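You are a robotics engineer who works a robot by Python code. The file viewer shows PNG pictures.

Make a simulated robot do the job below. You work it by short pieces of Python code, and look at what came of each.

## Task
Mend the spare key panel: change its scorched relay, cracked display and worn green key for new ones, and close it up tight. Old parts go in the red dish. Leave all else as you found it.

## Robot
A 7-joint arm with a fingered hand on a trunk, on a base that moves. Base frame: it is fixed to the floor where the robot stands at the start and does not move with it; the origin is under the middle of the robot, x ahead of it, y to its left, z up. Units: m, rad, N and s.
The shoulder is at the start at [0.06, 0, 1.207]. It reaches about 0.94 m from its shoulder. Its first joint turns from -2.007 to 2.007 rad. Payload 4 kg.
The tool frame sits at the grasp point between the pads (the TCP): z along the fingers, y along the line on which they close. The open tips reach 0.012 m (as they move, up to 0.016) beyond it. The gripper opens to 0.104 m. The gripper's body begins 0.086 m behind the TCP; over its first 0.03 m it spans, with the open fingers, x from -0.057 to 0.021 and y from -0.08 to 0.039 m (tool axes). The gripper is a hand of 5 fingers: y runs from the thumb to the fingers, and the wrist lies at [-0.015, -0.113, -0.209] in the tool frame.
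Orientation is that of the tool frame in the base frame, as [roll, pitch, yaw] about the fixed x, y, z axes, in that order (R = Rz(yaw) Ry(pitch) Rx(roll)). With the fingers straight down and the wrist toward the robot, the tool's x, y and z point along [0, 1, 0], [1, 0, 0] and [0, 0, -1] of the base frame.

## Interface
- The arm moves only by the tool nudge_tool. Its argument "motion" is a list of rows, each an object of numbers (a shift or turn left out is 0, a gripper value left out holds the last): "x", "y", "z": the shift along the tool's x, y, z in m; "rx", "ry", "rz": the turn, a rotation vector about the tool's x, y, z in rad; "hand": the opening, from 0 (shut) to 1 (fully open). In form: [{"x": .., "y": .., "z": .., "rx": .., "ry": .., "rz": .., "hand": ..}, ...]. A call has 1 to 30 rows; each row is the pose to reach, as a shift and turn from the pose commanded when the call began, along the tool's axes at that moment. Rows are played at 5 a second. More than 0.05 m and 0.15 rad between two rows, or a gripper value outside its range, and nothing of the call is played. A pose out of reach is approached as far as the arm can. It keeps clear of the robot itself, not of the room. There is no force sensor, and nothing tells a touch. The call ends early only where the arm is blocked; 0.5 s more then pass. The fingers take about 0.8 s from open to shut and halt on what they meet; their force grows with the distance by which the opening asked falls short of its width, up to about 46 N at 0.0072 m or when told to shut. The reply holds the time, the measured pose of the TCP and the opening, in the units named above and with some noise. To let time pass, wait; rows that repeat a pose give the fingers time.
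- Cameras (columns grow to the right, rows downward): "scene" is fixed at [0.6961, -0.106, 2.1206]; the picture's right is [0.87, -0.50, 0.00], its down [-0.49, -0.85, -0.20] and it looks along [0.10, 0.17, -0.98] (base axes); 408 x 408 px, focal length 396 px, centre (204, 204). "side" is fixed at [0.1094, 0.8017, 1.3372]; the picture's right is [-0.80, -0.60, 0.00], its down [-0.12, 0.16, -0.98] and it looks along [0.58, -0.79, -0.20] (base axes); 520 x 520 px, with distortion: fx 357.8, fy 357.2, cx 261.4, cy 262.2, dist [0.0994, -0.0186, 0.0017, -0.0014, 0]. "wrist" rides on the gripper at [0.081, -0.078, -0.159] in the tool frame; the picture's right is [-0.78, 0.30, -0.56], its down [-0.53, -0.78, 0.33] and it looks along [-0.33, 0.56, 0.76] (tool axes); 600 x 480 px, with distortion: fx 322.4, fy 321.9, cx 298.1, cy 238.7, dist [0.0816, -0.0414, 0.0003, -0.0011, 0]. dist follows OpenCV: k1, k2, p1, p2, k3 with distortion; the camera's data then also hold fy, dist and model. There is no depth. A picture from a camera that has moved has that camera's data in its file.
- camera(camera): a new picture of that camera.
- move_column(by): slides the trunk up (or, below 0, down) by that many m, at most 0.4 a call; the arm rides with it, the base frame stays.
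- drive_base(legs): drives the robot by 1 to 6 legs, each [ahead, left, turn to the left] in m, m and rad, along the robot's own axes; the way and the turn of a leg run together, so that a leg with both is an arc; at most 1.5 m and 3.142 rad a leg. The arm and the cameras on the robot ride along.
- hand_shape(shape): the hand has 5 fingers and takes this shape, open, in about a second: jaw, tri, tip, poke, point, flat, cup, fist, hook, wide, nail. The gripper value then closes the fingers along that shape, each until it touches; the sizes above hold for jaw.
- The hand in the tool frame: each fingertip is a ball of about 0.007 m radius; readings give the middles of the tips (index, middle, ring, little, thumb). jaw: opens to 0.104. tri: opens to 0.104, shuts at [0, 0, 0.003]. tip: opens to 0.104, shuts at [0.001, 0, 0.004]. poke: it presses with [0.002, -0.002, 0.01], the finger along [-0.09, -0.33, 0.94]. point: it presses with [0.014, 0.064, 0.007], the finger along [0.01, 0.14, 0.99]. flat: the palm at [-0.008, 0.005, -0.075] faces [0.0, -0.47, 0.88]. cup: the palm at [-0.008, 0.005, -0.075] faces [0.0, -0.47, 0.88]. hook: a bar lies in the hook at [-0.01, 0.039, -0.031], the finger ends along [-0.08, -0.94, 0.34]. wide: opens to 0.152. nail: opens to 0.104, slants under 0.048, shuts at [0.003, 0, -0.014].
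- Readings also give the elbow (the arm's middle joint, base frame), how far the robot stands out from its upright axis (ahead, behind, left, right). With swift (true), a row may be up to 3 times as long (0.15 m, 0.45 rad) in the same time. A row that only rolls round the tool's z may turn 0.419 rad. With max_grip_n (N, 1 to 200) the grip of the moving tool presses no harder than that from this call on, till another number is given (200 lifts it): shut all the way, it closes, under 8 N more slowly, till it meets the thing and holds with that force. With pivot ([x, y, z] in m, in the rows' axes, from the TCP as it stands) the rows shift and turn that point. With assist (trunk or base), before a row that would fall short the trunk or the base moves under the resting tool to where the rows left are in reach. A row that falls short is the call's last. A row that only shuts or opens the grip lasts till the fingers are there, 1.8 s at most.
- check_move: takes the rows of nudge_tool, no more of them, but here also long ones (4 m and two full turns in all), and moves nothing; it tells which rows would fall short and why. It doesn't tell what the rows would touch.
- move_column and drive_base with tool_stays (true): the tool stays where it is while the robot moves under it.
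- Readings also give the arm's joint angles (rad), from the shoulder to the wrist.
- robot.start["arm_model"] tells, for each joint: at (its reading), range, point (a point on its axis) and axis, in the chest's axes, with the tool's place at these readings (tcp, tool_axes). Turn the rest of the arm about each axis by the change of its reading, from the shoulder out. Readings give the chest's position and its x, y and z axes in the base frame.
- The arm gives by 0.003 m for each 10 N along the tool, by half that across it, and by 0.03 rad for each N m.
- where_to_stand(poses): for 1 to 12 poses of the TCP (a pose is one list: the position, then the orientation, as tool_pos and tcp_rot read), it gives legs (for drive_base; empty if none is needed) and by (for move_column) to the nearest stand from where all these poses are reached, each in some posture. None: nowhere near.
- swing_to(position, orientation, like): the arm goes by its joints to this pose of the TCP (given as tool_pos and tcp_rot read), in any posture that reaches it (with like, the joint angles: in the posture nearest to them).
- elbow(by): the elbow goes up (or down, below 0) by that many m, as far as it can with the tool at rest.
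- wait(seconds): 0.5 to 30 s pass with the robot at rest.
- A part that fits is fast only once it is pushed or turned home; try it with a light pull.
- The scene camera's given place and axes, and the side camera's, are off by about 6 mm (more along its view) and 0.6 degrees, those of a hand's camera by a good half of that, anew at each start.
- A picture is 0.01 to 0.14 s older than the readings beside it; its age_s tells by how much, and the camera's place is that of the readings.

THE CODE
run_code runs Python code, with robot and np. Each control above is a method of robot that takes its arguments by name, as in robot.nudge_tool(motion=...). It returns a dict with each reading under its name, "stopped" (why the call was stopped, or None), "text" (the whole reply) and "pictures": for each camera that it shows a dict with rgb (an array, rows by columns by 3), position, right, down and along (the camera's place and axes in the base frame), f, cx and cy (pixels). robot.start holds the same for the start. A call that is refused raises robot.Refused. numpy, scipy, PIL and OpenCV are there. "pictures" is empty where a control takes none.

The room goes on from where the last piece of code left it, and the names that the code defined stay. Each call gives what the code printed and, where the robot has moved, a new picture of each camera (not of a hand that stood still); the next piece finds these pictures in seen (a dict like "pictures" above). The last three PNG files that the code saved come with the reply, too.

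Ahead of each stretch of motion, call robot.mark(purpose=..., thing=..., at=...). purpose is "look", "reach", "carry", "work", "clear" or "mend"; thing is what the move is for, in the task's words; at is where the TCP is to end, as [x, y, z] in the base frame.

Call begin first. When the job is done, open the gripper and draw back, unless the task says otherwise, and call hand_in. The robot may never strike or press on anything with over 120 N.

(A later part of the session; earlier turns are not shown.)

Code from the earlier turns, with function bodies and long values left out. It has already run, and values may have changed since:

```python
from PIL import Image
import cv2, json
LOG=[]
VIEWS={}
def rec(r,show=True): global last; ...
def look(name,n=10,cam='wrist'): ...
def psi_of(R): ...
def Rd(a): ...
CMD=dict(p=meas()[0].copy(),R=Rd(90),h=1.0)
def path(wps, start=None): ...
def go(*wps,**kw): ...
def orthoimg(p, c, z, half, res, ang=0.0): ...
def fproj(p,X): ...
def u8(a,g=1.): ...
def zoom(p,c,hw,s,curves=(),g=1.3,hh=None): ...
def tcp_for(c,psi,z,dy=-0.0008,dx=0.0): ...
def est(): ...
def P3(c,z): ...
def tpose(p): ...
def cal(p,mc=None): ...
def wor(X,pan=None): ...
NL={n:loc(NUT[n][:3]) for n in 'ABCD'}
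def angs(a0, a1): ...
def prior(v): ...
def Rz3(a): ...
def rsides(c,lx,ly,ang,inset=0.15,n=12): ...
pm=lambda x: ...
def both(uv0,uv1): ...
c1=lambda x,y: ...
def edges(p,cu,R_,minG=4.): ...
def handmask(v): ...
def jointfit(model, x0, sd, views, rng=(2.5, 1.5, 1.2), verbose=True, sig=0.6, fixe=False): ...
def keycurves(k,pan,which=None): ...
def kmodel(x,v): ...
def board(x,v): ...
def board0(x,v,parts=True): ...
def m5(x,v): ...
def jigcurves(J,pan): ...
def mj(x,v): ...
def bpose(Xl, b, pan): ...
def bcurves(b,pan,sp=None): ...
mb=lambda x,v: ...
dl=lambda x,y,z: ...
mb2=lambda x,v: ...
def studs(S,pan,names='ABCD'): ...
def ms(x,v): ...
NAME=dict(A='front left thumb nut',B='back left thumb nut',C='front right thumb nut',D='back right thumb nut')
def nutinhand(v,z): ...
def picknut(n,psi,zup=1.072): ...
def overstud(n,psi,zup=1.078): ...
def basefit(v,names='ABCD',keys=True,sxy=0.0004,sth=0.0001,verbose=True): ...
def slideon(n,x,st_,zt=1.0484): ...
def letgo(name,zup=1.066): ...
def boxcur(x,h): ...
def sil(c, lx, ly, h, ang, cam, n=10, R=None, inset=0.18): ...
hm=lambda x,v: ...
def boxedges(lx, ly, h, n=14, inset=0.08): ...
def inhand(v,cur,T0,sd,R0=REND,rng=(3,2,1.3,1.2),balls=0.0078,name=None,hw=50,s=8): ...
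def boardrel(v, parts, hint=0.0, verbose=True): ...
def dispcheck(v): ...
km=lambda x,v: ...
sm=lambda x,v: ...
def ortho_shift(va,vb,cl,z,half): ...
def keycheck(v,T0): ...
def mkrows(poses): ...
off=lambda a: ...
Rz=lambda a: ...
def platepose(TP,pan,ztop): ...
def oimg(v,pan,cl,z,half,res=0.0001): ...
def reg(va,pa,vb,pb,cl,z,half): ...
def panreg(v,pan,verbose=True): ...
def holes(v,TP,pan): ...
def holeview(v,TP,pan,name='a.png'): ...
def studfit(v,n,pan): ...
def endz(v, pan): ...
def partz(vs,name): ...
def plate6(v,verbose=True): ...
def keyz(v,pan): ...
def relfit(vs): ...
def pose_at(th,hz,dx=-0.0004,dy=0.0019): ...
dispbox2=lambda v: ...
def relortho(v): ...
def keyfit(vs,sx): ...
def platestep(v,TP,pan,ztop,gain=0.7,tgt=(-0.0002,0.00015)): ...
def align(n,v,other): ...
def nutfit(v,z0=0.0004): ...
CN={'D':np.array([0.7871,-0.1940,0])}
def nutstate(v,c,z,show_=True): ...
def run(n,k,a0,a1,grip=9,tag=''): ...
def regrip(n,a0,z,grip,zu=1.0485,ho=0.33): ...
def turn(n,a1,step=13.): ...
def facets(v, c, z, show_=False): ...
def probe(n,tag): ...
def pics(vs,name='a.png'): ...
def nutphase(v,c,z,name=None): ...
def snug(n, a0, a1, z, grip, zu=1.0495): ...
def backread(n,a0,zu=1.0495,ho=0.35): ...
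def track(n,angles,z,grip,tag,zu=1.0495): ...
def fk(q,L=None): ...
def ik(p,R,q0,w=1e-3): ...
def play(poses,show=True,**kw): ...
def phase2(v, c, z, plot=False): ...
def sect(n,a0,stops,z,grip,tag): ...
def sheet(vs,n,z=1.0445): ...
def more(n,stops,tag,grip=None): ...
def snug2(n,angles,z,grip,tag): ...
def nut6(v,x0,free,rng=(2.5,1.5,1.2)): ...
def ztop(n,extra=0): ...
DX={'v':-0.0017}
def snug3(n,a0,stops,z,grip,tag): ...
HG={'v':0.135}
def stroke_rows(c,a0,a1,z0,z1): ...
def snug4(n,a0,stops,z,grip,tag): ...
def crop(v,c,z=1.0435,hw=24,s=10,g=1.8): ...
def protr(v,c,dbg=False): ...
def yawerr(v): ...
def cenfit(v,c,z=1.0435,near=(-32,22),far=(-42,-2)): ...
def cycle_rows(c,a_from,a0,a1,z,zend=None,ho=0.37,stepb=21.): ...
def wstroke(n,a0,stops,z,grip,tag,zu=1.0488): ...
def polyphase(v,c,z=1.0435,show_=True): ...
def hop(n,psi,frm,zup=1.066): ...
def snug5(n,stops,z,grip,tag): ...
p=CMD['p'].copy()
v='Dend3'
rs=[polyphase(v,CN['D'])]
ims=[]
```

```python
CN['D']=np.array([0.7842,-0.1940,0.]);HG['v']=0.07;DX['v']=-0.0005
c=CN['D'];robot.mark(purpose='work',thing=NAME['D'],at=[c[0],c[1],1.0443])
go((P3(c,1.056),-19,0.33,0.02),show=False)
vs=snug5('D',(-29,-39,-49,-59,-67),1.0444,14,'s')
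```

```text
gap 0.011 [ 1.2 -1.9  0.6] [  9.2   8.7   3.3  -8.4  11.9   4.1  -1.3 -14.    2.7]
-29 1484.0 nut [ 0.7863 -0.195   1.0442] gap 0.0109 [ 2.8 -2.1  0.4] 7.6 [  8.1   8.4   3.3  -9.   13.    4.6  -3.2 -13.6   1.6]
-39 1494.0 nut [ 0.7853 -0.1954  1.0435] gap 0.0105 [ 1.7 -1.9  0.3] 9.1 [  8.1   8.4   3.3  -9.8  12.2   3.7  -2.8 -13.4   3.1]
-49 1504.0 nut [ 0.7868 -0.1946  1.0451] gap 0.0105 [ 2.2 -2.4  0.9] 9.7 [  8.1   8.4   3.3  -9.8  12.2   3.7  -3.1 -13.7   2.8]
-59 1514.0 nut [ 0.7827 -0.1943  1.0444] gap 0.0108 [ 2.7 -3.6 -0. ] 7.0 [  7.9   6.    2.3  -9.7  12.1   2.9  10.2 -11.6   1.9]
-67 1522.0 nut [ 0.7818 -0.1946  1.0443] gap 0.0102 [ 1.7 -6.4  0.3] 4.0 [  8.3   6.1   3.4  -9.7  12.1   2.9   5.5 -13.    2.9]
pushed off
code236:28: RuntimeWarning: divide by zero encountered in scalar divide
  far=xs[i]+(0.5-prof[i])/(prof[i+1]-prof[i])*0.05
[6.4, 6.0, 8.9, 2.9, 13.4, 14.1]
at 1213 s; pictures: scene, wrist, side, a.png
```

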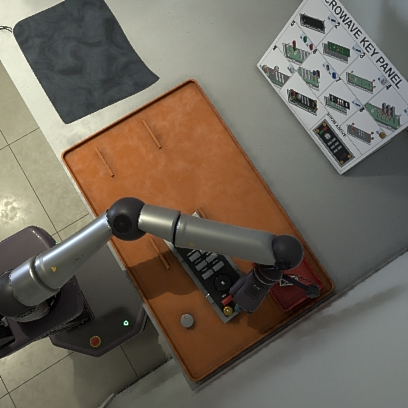

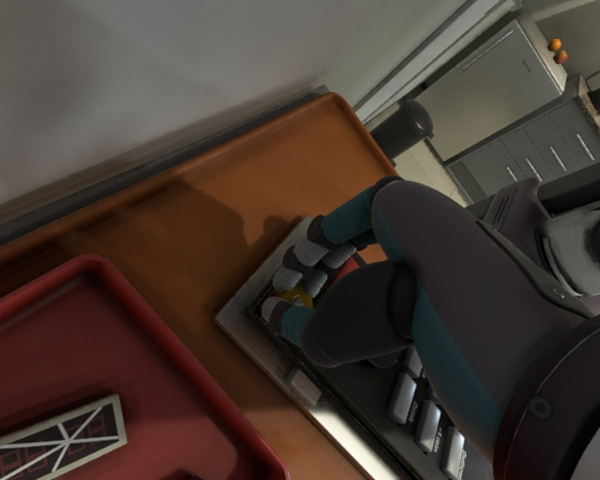

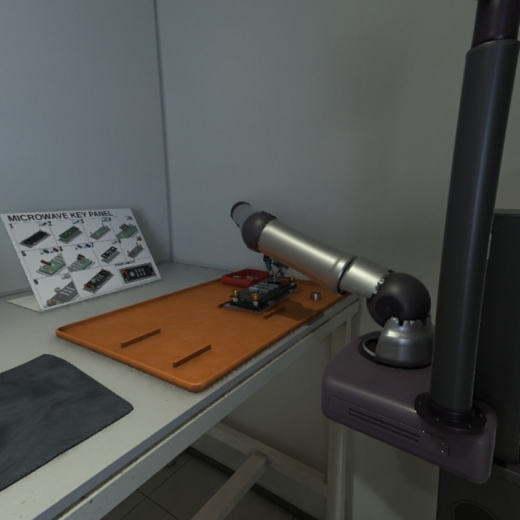

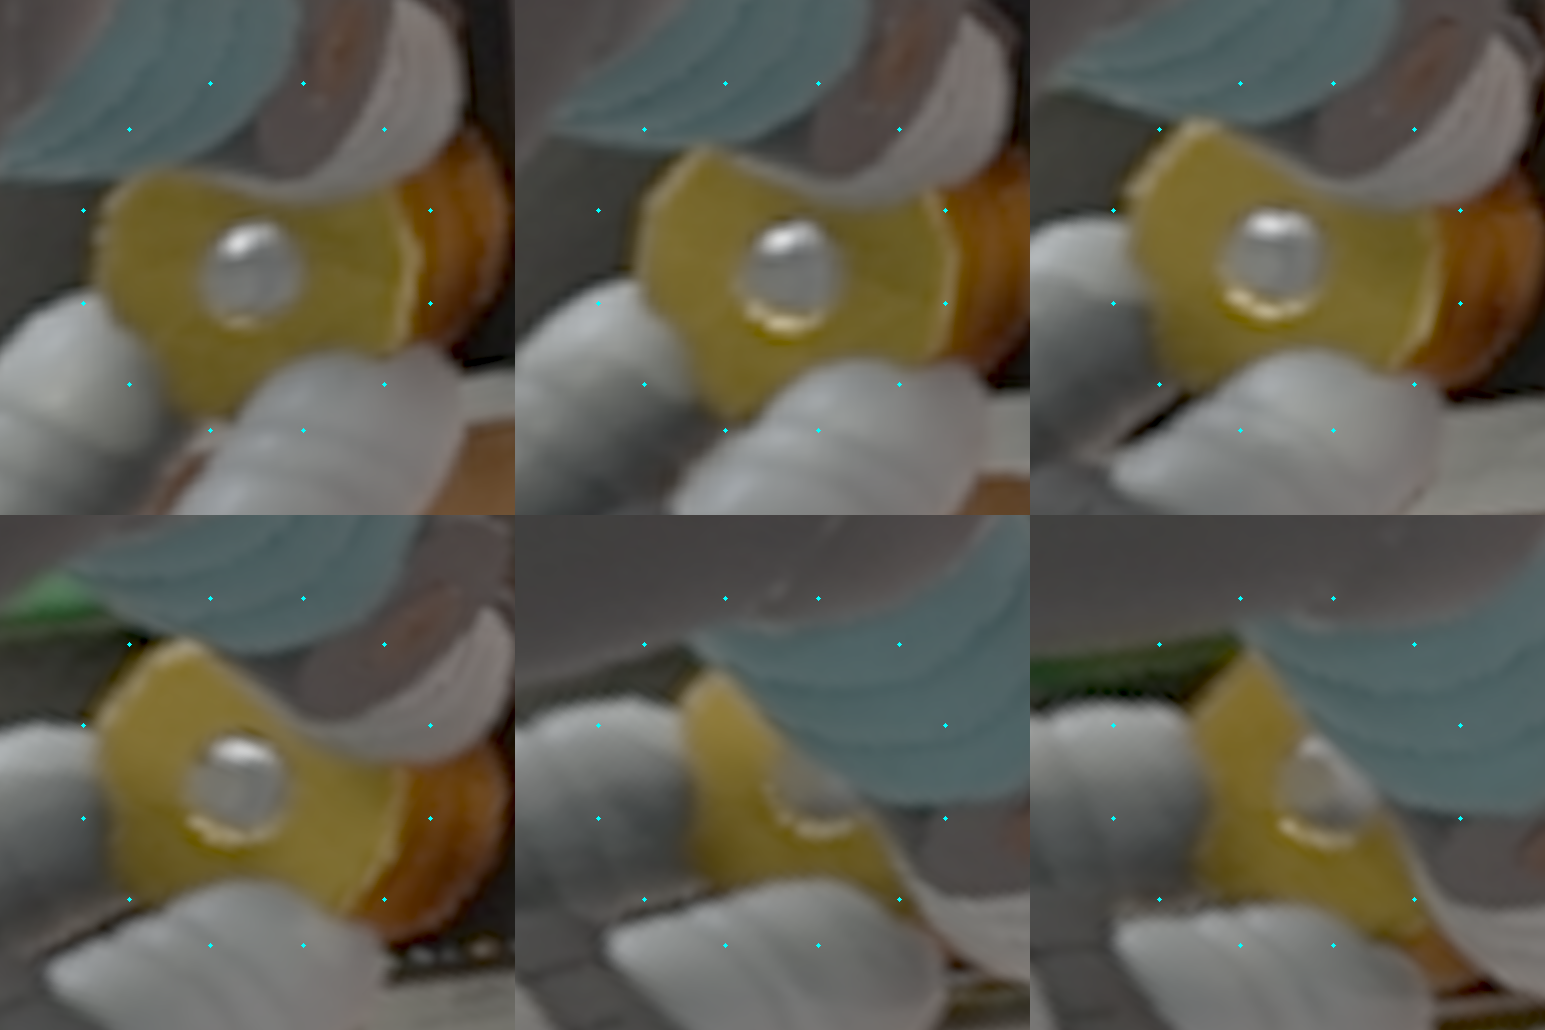

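```python
p=CMD['p'].copy();robot.mark(purpose='clear',thing=NAME['D'],at=[p[0],p[1],1.066])
play([(p,CMD['R'],0.3)]+path([(P3(p,1.066),None,0.33,0.011)],start=(p,CMD['R'],0.3)),show=False)
v='Dend4';look(v,10);prior(v);r0=polyphase(v,CN['D']);print('D',r0[:3])
c=wor(NL['B']);robot.mark(purpose='reach',thing=NAME['B'],at=[c[0],c[1],1.0443])
go((P3(p[:2]+[0,0.02],1.074),None,0.33,0.03),(P3(c[:2]-[0,0.012],1.07),80,0.33,0.04),(P3(c,1.056),80,0.33,0.012))
v='hopB';look(v,10);prior(v);x=nutstate(v,c,1.0435)[0];e=tpose(VIEWS[v])[0]-CMD['p'];print('nut',x,'hand err',e*1e3)
rs=[r0]+[polyphase(v,CN[k]) for k in 'BA'];print([r_[:3] for r_ in rs]);Image.fromarray(np.hstack([r_[3] for r_ in rs])).save('a.png')
```

```text
D (2.3, 0.15, 237)
t 1220.5 cmd [0.7575 0.0439 1.056 ] 80.0 | err mm [-0.6 -2.2 -1.3] mrad [-2.7  0.8 -1.7] | read-meas [1.  1.6 0.8] gap 0.034 q [-0.49, 0.234, -0.719, 1.981, 0.419, 0.361, -0.335] stop None
nut [0.7567 0.0451 1.0431] hand err [ 0.1769 -2.1499 -0.6177]
[(2.3, 0.15, 237), (20.2, 0.15, 257), (17.9, 0.12, 360)]
at 1221 s; pictures: scene, wrist, side, a.png
```

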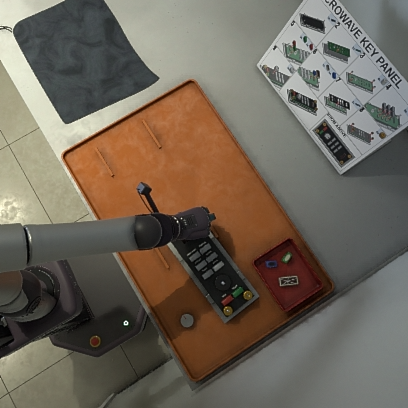

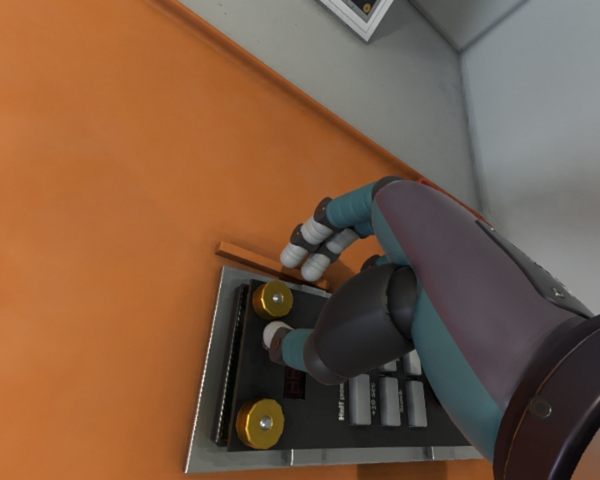

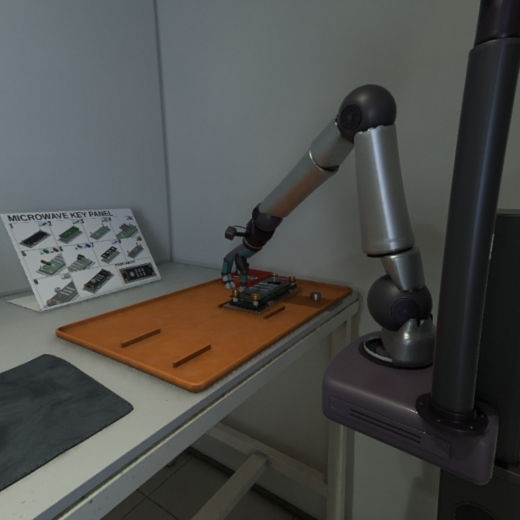

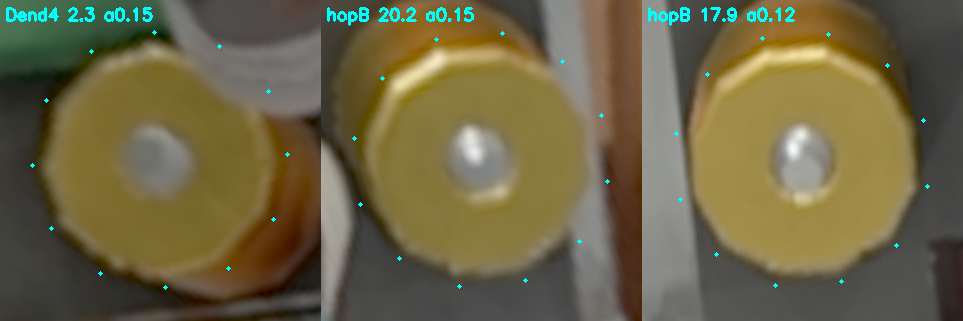

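```python
CN['B']=np.array([0.7570,0.0458,0.]);HG['v']=0.08;DX['v']=-0.0005
vs=snug5('B',(70,60,50,40),1.0444,14,'t')
```

```text
gap 0.012 [-0.2 -2.9 -0.2] [  8.8  11.8   3.8  -7.9  12.3   4.5   1.2 -14.3   3.9]
70 1911.0 nut [0.7572 0.0447 1.0432] gap 0.0098 [ 0.3 -0.9  0.2] 3.2 [  8.3   8.3   3.4  -7.9  12.3   4.5  -1.3 -14.6   3. ]
60 1921.0 nut [0.7574 0.0448 1.0429] gap 0.009 [ 0.1 -2.3  0.5] 1.8 [  9.4   8.9   3.4  -8.4  10.    3.9  -2.8 -13.6   2.9]
50 1931.0 nut [0.7567 0.0454 1.0437] gap 0.009 [-0.4 -2.8 -0.4] 4.1 [  7.6  10.    2.9  -7.7  10.9   3.9  -4.2 -14.2   2.5]
40 1941.0 nut [0.757  0.045  1.0429] gap 0.01 [-1.3 -2.7  1.2] 6.2 [  7.6  10.    2.9  -9.5  10.4   3.4  -4.2 -14.2   2.5]
[17.0, 21.3, 18.0, 14.2, 20.5]
at 1227 s; pictures: scene, wrist, side, a.png
```

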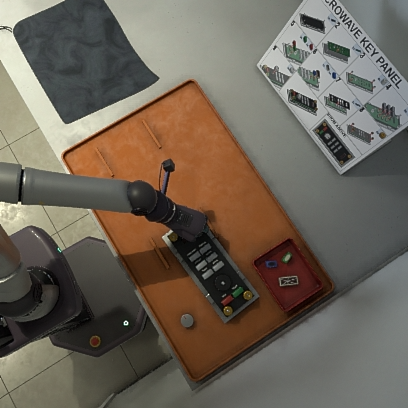

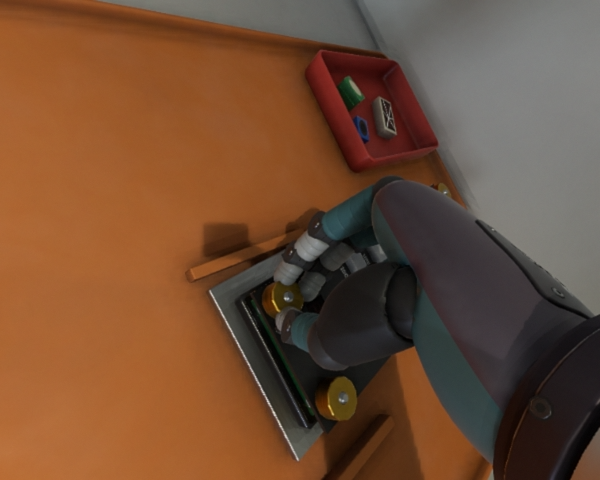

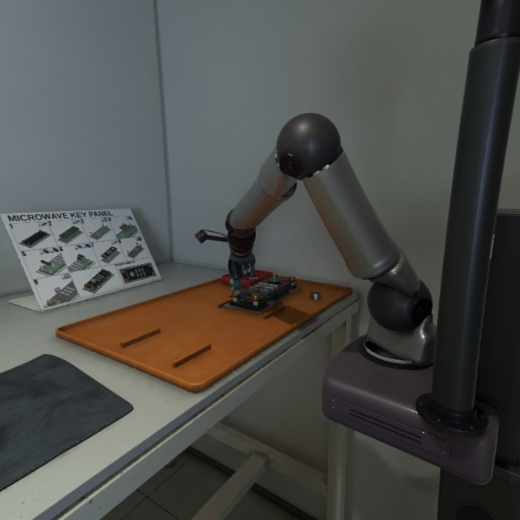

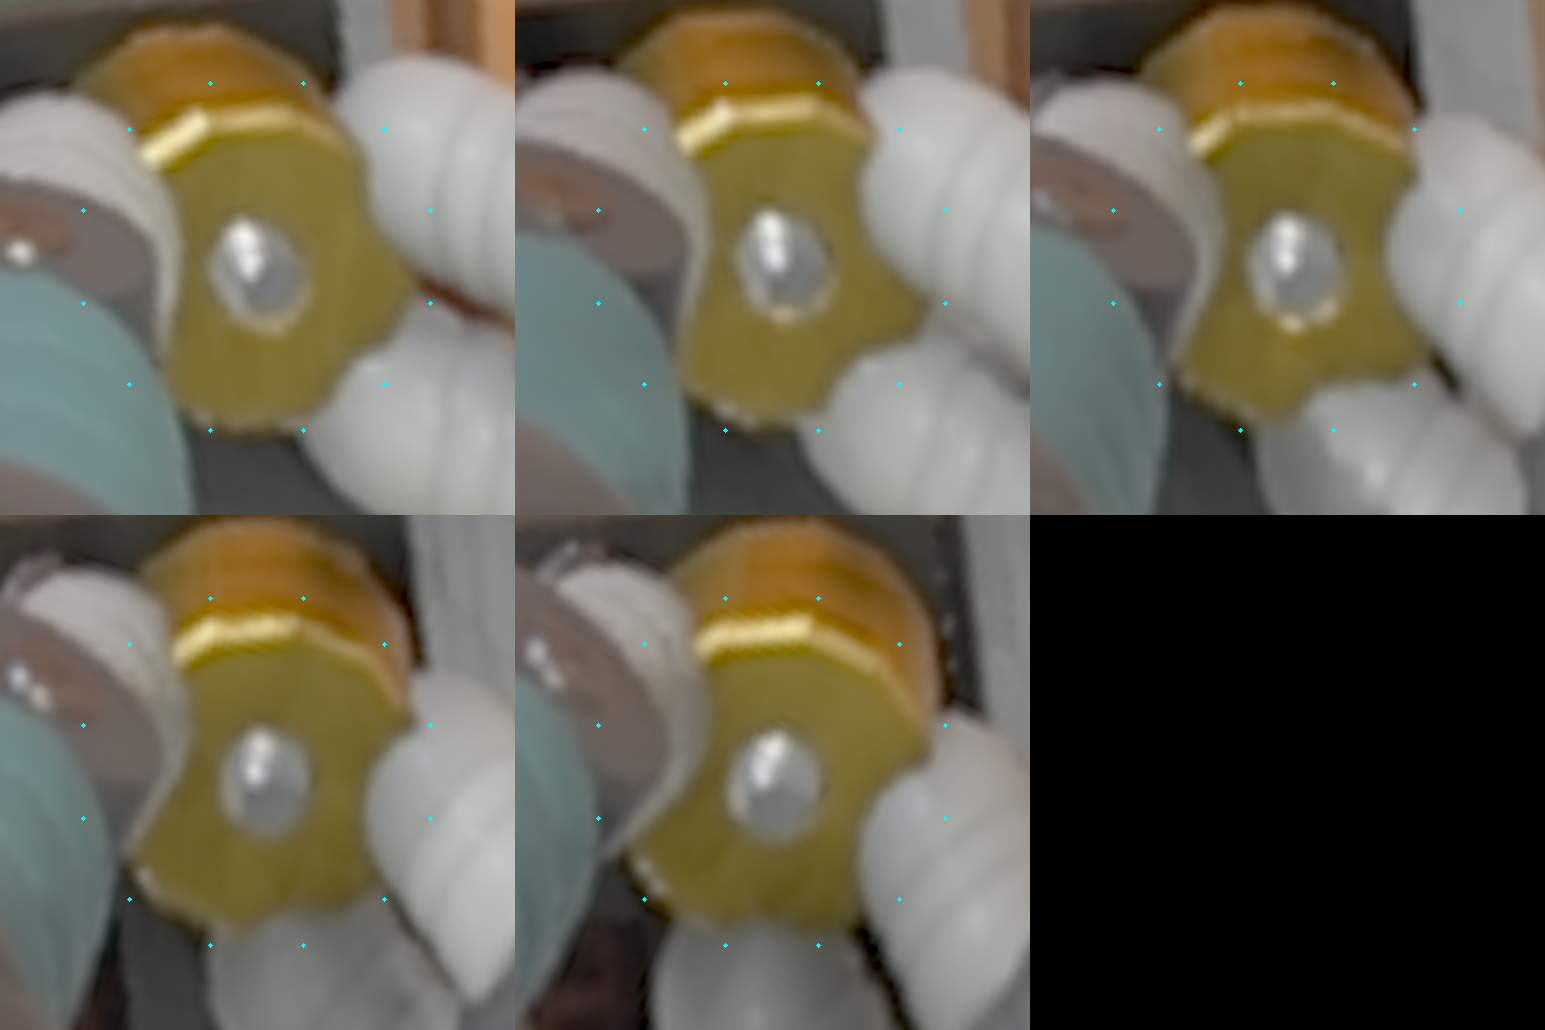

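```python
v,x,e=hop('A',42,'B',zup=1.064)
r1=polyphase(v,CN['A']);print(r1[:3])
CN['A']=np.r_[0.5*(x[:2]+wor(NL['A'])[:2])-0.6*e[:2],0.];print(CN['A'])
t_=robot.check_move(motion=mkrows(path([(P3(CN['A'],1.0444),42,None,0.02),(None,2,None)])))['text'];print(t_);assert 'every row is in reach' in t_
vs=snug5('A',(32,22,12,2),1.0444,14,'t')
```

```text
t 1229.9 cmd [0.6921 0.0364 1.056 ] 42.0 | err mm [ 1.1 -2.6  0.1] mrad [1.4 1.2 1.5] | read-meas [-0.7  3.1 -1.2] gap 0.0326 q [-1.323, 0.529, -1.578, 2.11, 0.244, 0.52, 0.543] stop None
nut [0.6915 0.0376 1.0432] hand err [ 1.0044 -1.8489 -0.2411]
(16.7, 0.1, 264)
[0.6912 0.0381 0.    ]
every row is in reach
fingertips at the last pose, as now bent (base frame): [[0.702, 0.013, 1.04], [0.684, 0.013, 1.04], [0.667, 0.043, 1.1], [0.656, 0.044, 1.106], [0.691, 0.062, 1.041]]
gap 0.0186 [-0.4 -1.6 -0.4] [  7.4  14.3   3.4  -8.2  12.9   2.4  -0.1 -16.7   2.8]
32 1644.0 nut [0.6923 0.0373 1.0434] gap 0.0181 [ 0.4 -0.9 -0.1] 4.7 [  7.4  14.3   3.4  -8.4  12.3   3.6  -0.9 -16.4   3.1]
22 1654.0 nut [0.6924 0.038  1.0434] gap 0.0176 [ 0.8 -0.1 -0.4] 7.6 [  8.   13.    3.4  -8.4  12.3   3.6  -0.9 -16.4   3.1]
12 1664.0 nut [0.6924 0.0376 1.0434] gap 0.0169 [ 0.5 -0.5 -0.5] 3.1 [  8.   13.    3.4  -8.9  14.6   3.   -2.7 -16.9   3.4]
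2 1674.0 nut [0.6927 0.037  1.0432] gap 0.0172 [ 0.5 -0.8 -0.6] 5.0 [  8.   13.    3.4  -8.9  12.8   2.3  -1.2 -16.7   2.4]
[20.4, 14.7, 5.7, 30.0, 23.5]
at 1235 s; pictures: scene, wrist, side, a.png
```

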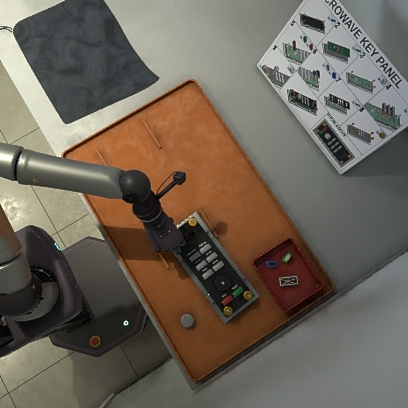

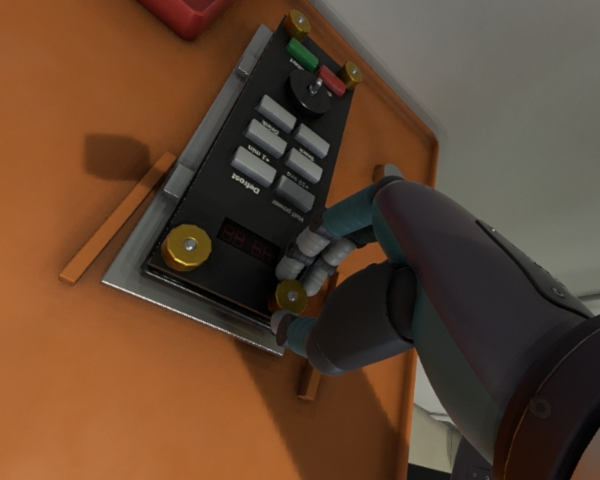

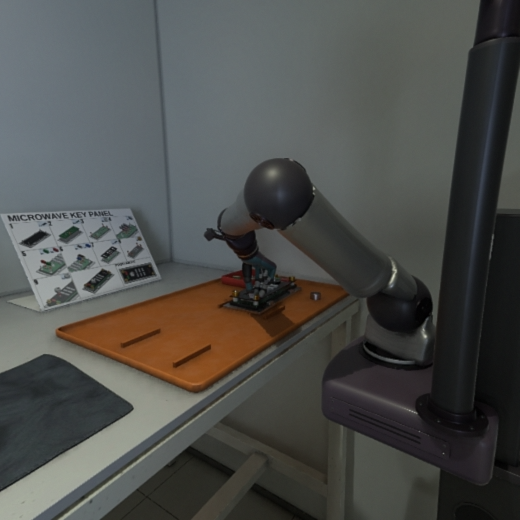

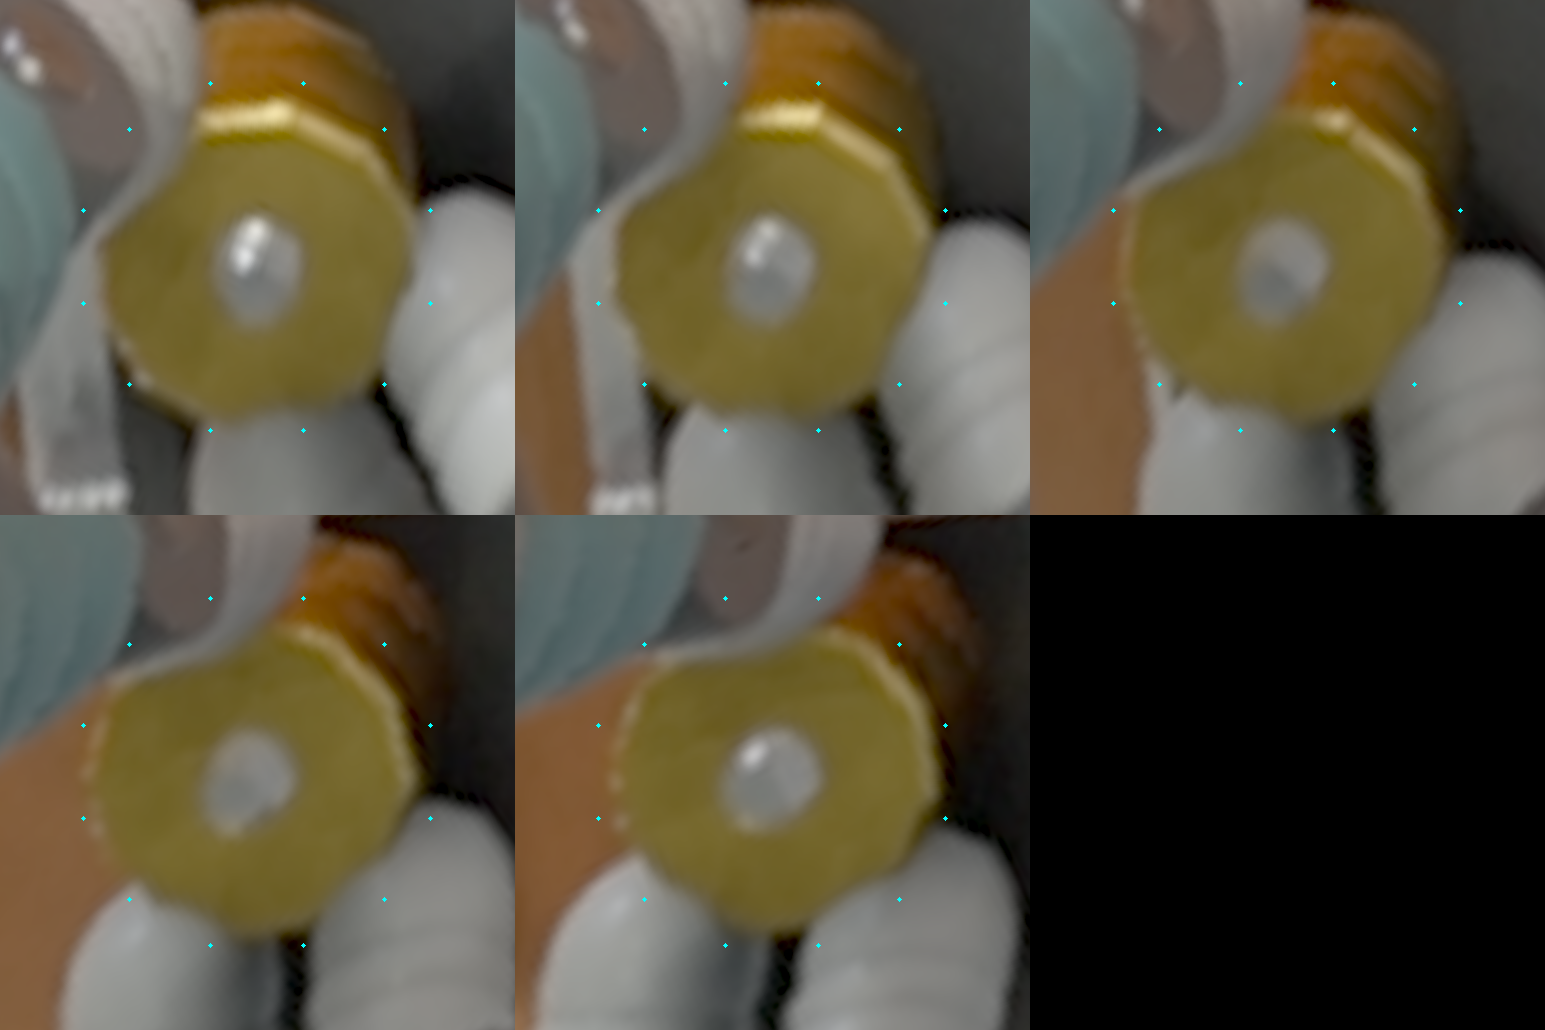

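```python
vs=['sAt30']
for i,a in enumerate((-8,-18,-28,-38,-48)):
    vs+=more('A',(a,),'u%d'%i,14)
    if np.linalg.norm((est()-CMD['p'])[:2])>0.0045:print('pushed off');break
print([float(protr(v,CN['A'])['ph']) for v in vs]);sheet(vs,'A')
```

```text
-8 1684.0 nut [0.6912 0.0375 1.0441] gap 0.0174 [-0.1 -0.8 -0.4] 6.6 [  8.   13.    3.4  -8.9  12.8   2.3  -1.9 -16.7   3.2]
-18 1694.0 nut [0.6923 0.037  1.0441] gap 0.0177 [ 1.  -0.4 -0.4] 7.1 [  8.   13.    3.4  -8.9  12.8   2.3  -2.2 -17.6   1.4]
-28 1704.0 nut [0.692  0.0375 1.0432] gap 0.0178 [ 2.2 -1.9 -0. ] 7.0 [  7.8  11.6   2.8  -8.9  12.8   2.3   6.8 -15.    1.5]
-38 1714.0 nut [0.6925 0.0375 1.0427] gap 0.0176 [ 4.  -2.1  0.4] 9.3 [  7.8  11.6   2.8  -8.7  14.7   3.3   2.5 -14.8   2.7]
-48 1724.0 nut [0.693  0.037  1.0442] gap 0.0182 [ 4.2 -3.   0.4] 8.9 [  7.6  11.1   1.7  -8.7  14.7   3.3   1.6 -16.    3.2]
pushed off
[23.5, 19.8, 15.3, 22.6, 14.4, 11.7]
at 1239 s; pictures: scene, wrist, side, a.png
```

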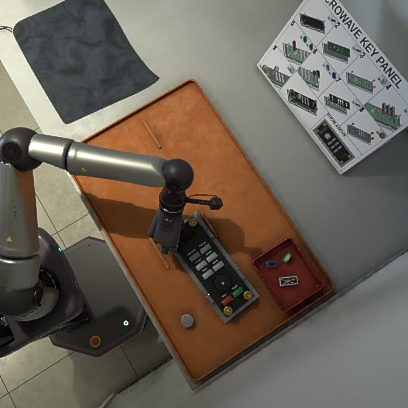

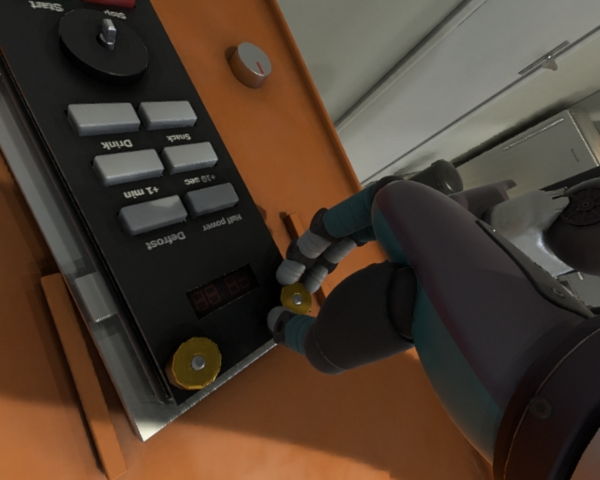

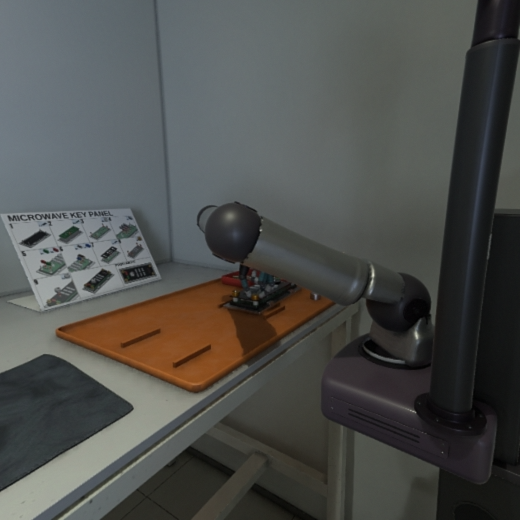

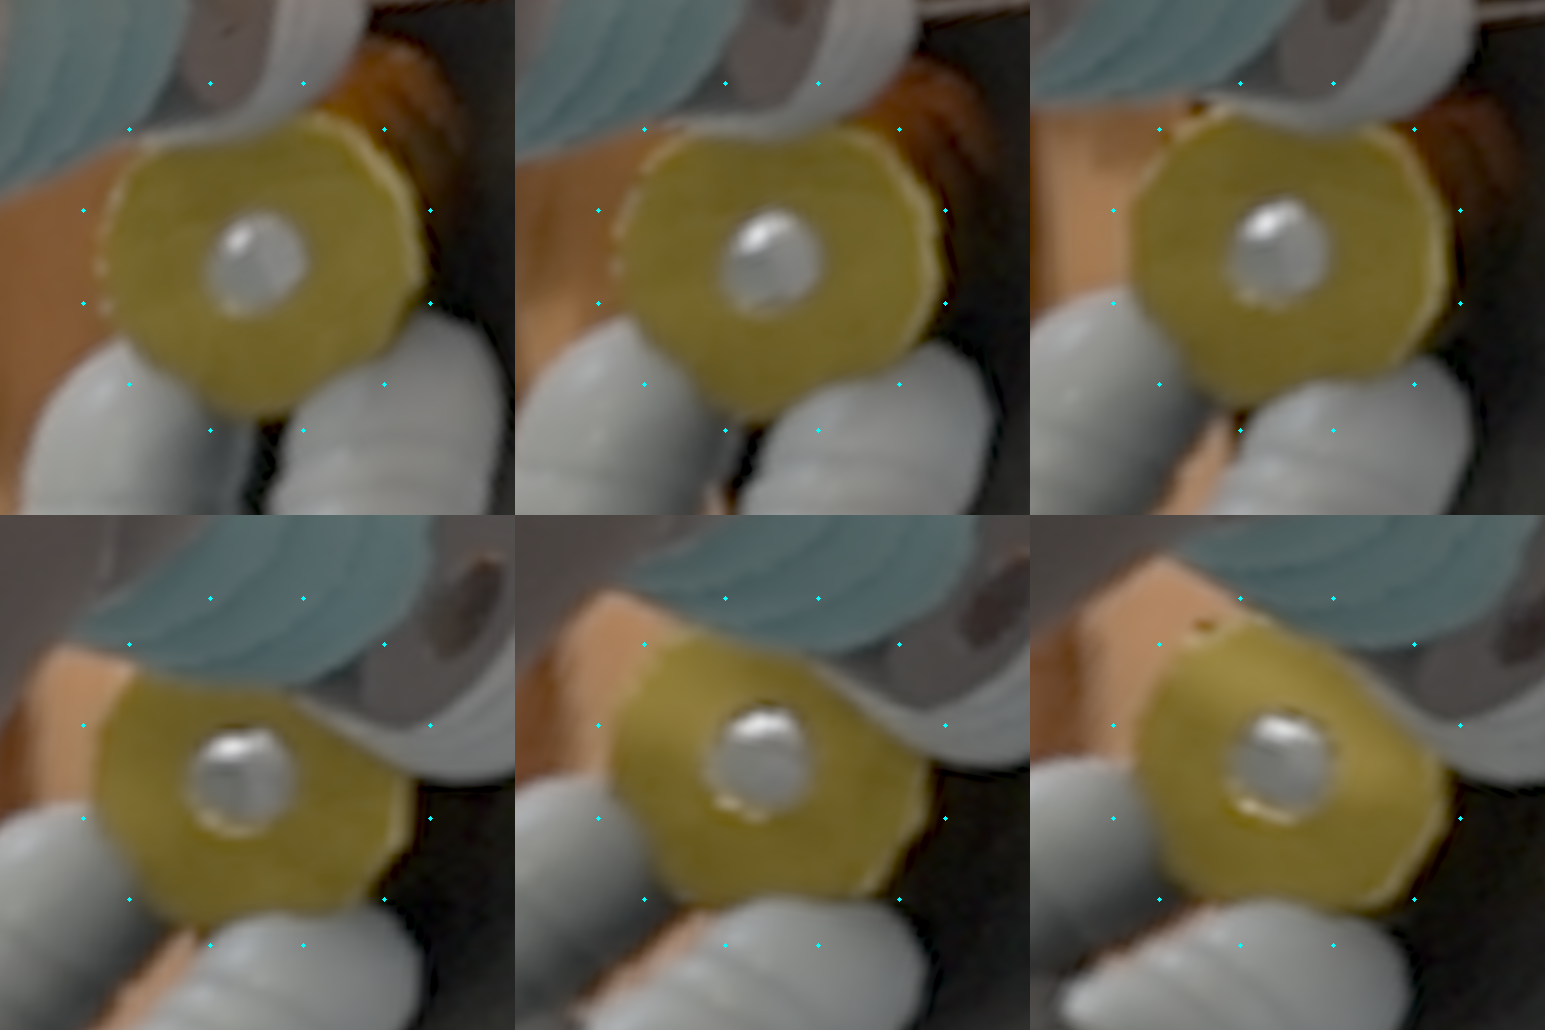

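```python
v,x,e=hop('B',-8,'A',zup=1.064)
r1=polyphase(v,CN['B']);print(r1[:3])
CN['B']=np.r_[0.5*(x[:2]+wor(NL['B'])[:2])-0.6*e[:2],0.];print(CN['B'])
t_=robot.check_move(motion=mkrows(path([(P3(CN['B'],1.0444),-8,None,0.02),(None,-68,None)])))['text'];print(t_);assert 'every row is in reach' in t_
vs=snug5('B',(-18,-28,-38),1.0442,14,'v')
```

```text
t 1242.9 cmd [0.7575 0.0439 1.056 ] -8.0 | err mm [ 2.3 -2.3  0.6] mrad [-5.5  4.2  0.1] | read-meas [-2.1  1.8 -0.5] gap 0.0342 q [-0.96, 1.044, -1.491, 1.583, 0.429, 1.25, 1.253] stop None
nut [0.7578 0.0455 1.0437] hand err [ 1.4339 -2.2048  0.6578]
(17.7, 0.14, 265)
[0.7568 0.046  0.    ]
every row is in reach
fingertips at the last pose, as now bent (base frame): [[0.739, 0.028, 1.04], [0.732, 0.044, 1.04], [0.755, 0.071, 1.1], [0.751, 0.082, 1.106], [0.782, 0.054, 1.041]]
gap 0.0211 [1.1 0.1 0.9] [  7.7  14.4   2.9  -9.2  14.4   2.3  -0.3 -16.8   2.2]
-18 1951.0 nut [0.7579 0.0461 1.0436] gap 0.0208 [2.  0.3 0.2] 9.9 [  7.7  14.4   2.9  -8.8  15.    1.7  -2.2 -16.3   2.2]
-28 1961.0 nut [0.7574 0.0466 1.0436] gap 0.019 [1.4 0.6 0.6] 9.4 [  7.7  14.4   2.9  -9.1  14.4   2.5  -2.4 -16.5   1.4]
-38 1971.0 nut [0.7584 0.0457 1.0436] gap 0.0192 [ 1.1  0.2 -0. ] 7.8 [  7.7  14.4   2.9  -9.1  14.4   2.5  -2.4 -16.5   1.4]
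[19.5, 18.4, 17.9, 15.9]
at 1247 s; pictures: scene, wrist, side, a.png
```

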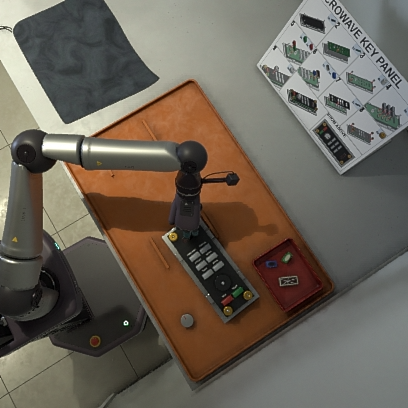

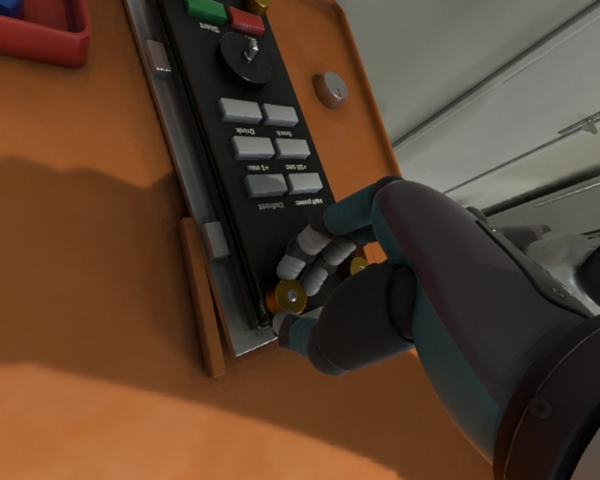

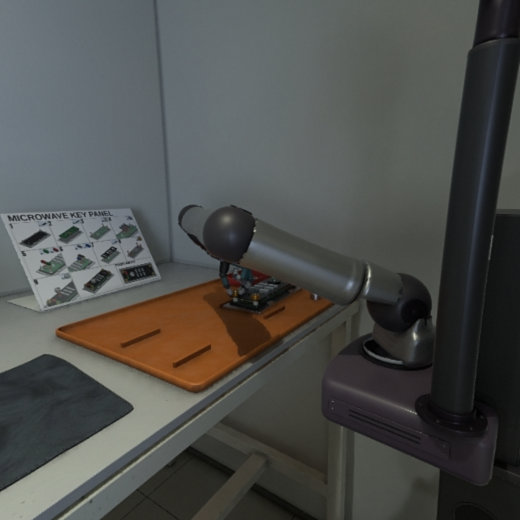

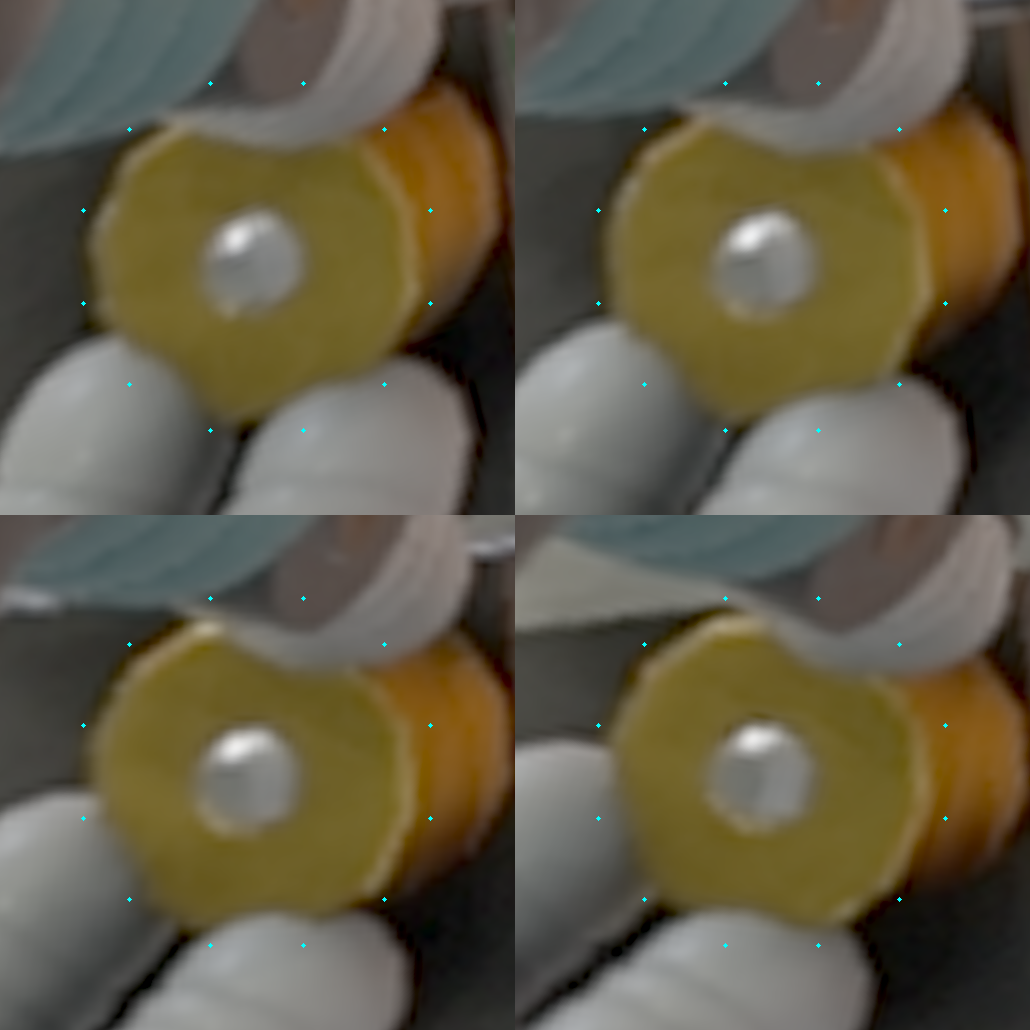

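```python
KP=np.array([0.6125,-0.171]);ims=[]
def lab(im,t):
    im=im.copy();cv2.putText(im,t,(5,20),cv2.FONT_HERSHEY_SIMPLEX,0.6,(0,255,255),2);return im
S0=wor(np.array([0,-0.0558,0]),np.array([0.7272,-0.0767,3.1]));S1=wor(np.array([0,-0.0558,0]));print(S0,S1)
for v,c_,z in [('w4',S0,1.0595),('w5',S0,1.0595),('k0',S0,1.0595),('k5',KP,1.017),('nA_882',KP,1.017),('sAu40',KP,1.017),('sBv20',KP,1.017),('nB_416',KP,1.017)]:
    ims.append(lab(u8(orthoimg(cal(VIEWS[v]),c_[:2],z,0.023,0.0001,0),1.6),v))
Image.fromarray(np.vstack([np.hstack(ims[:4]),np.hstack(ims[4:])])).save('a.png')
ims=[]
for v in ['sCa10','sCc40','sCd200','nC_946','hopD406','nB_416','sAu40','n1C']:
    ims.append(lab(u8(orthoimg(cal(VIEWS[v]),S1[:2],1.047,0.0115,0.00005,0),1.6),v))
Image.fromarray(np.vstack([np.hstack(ims[:4]),np.hstack(ims[4:])])).save('b.png')
```

```text
[ 0.7302 -0.1324  0.    ] [ 0.745  -0.1352  0.    ]
at 1247 s; pictures: a.png, b.png
```

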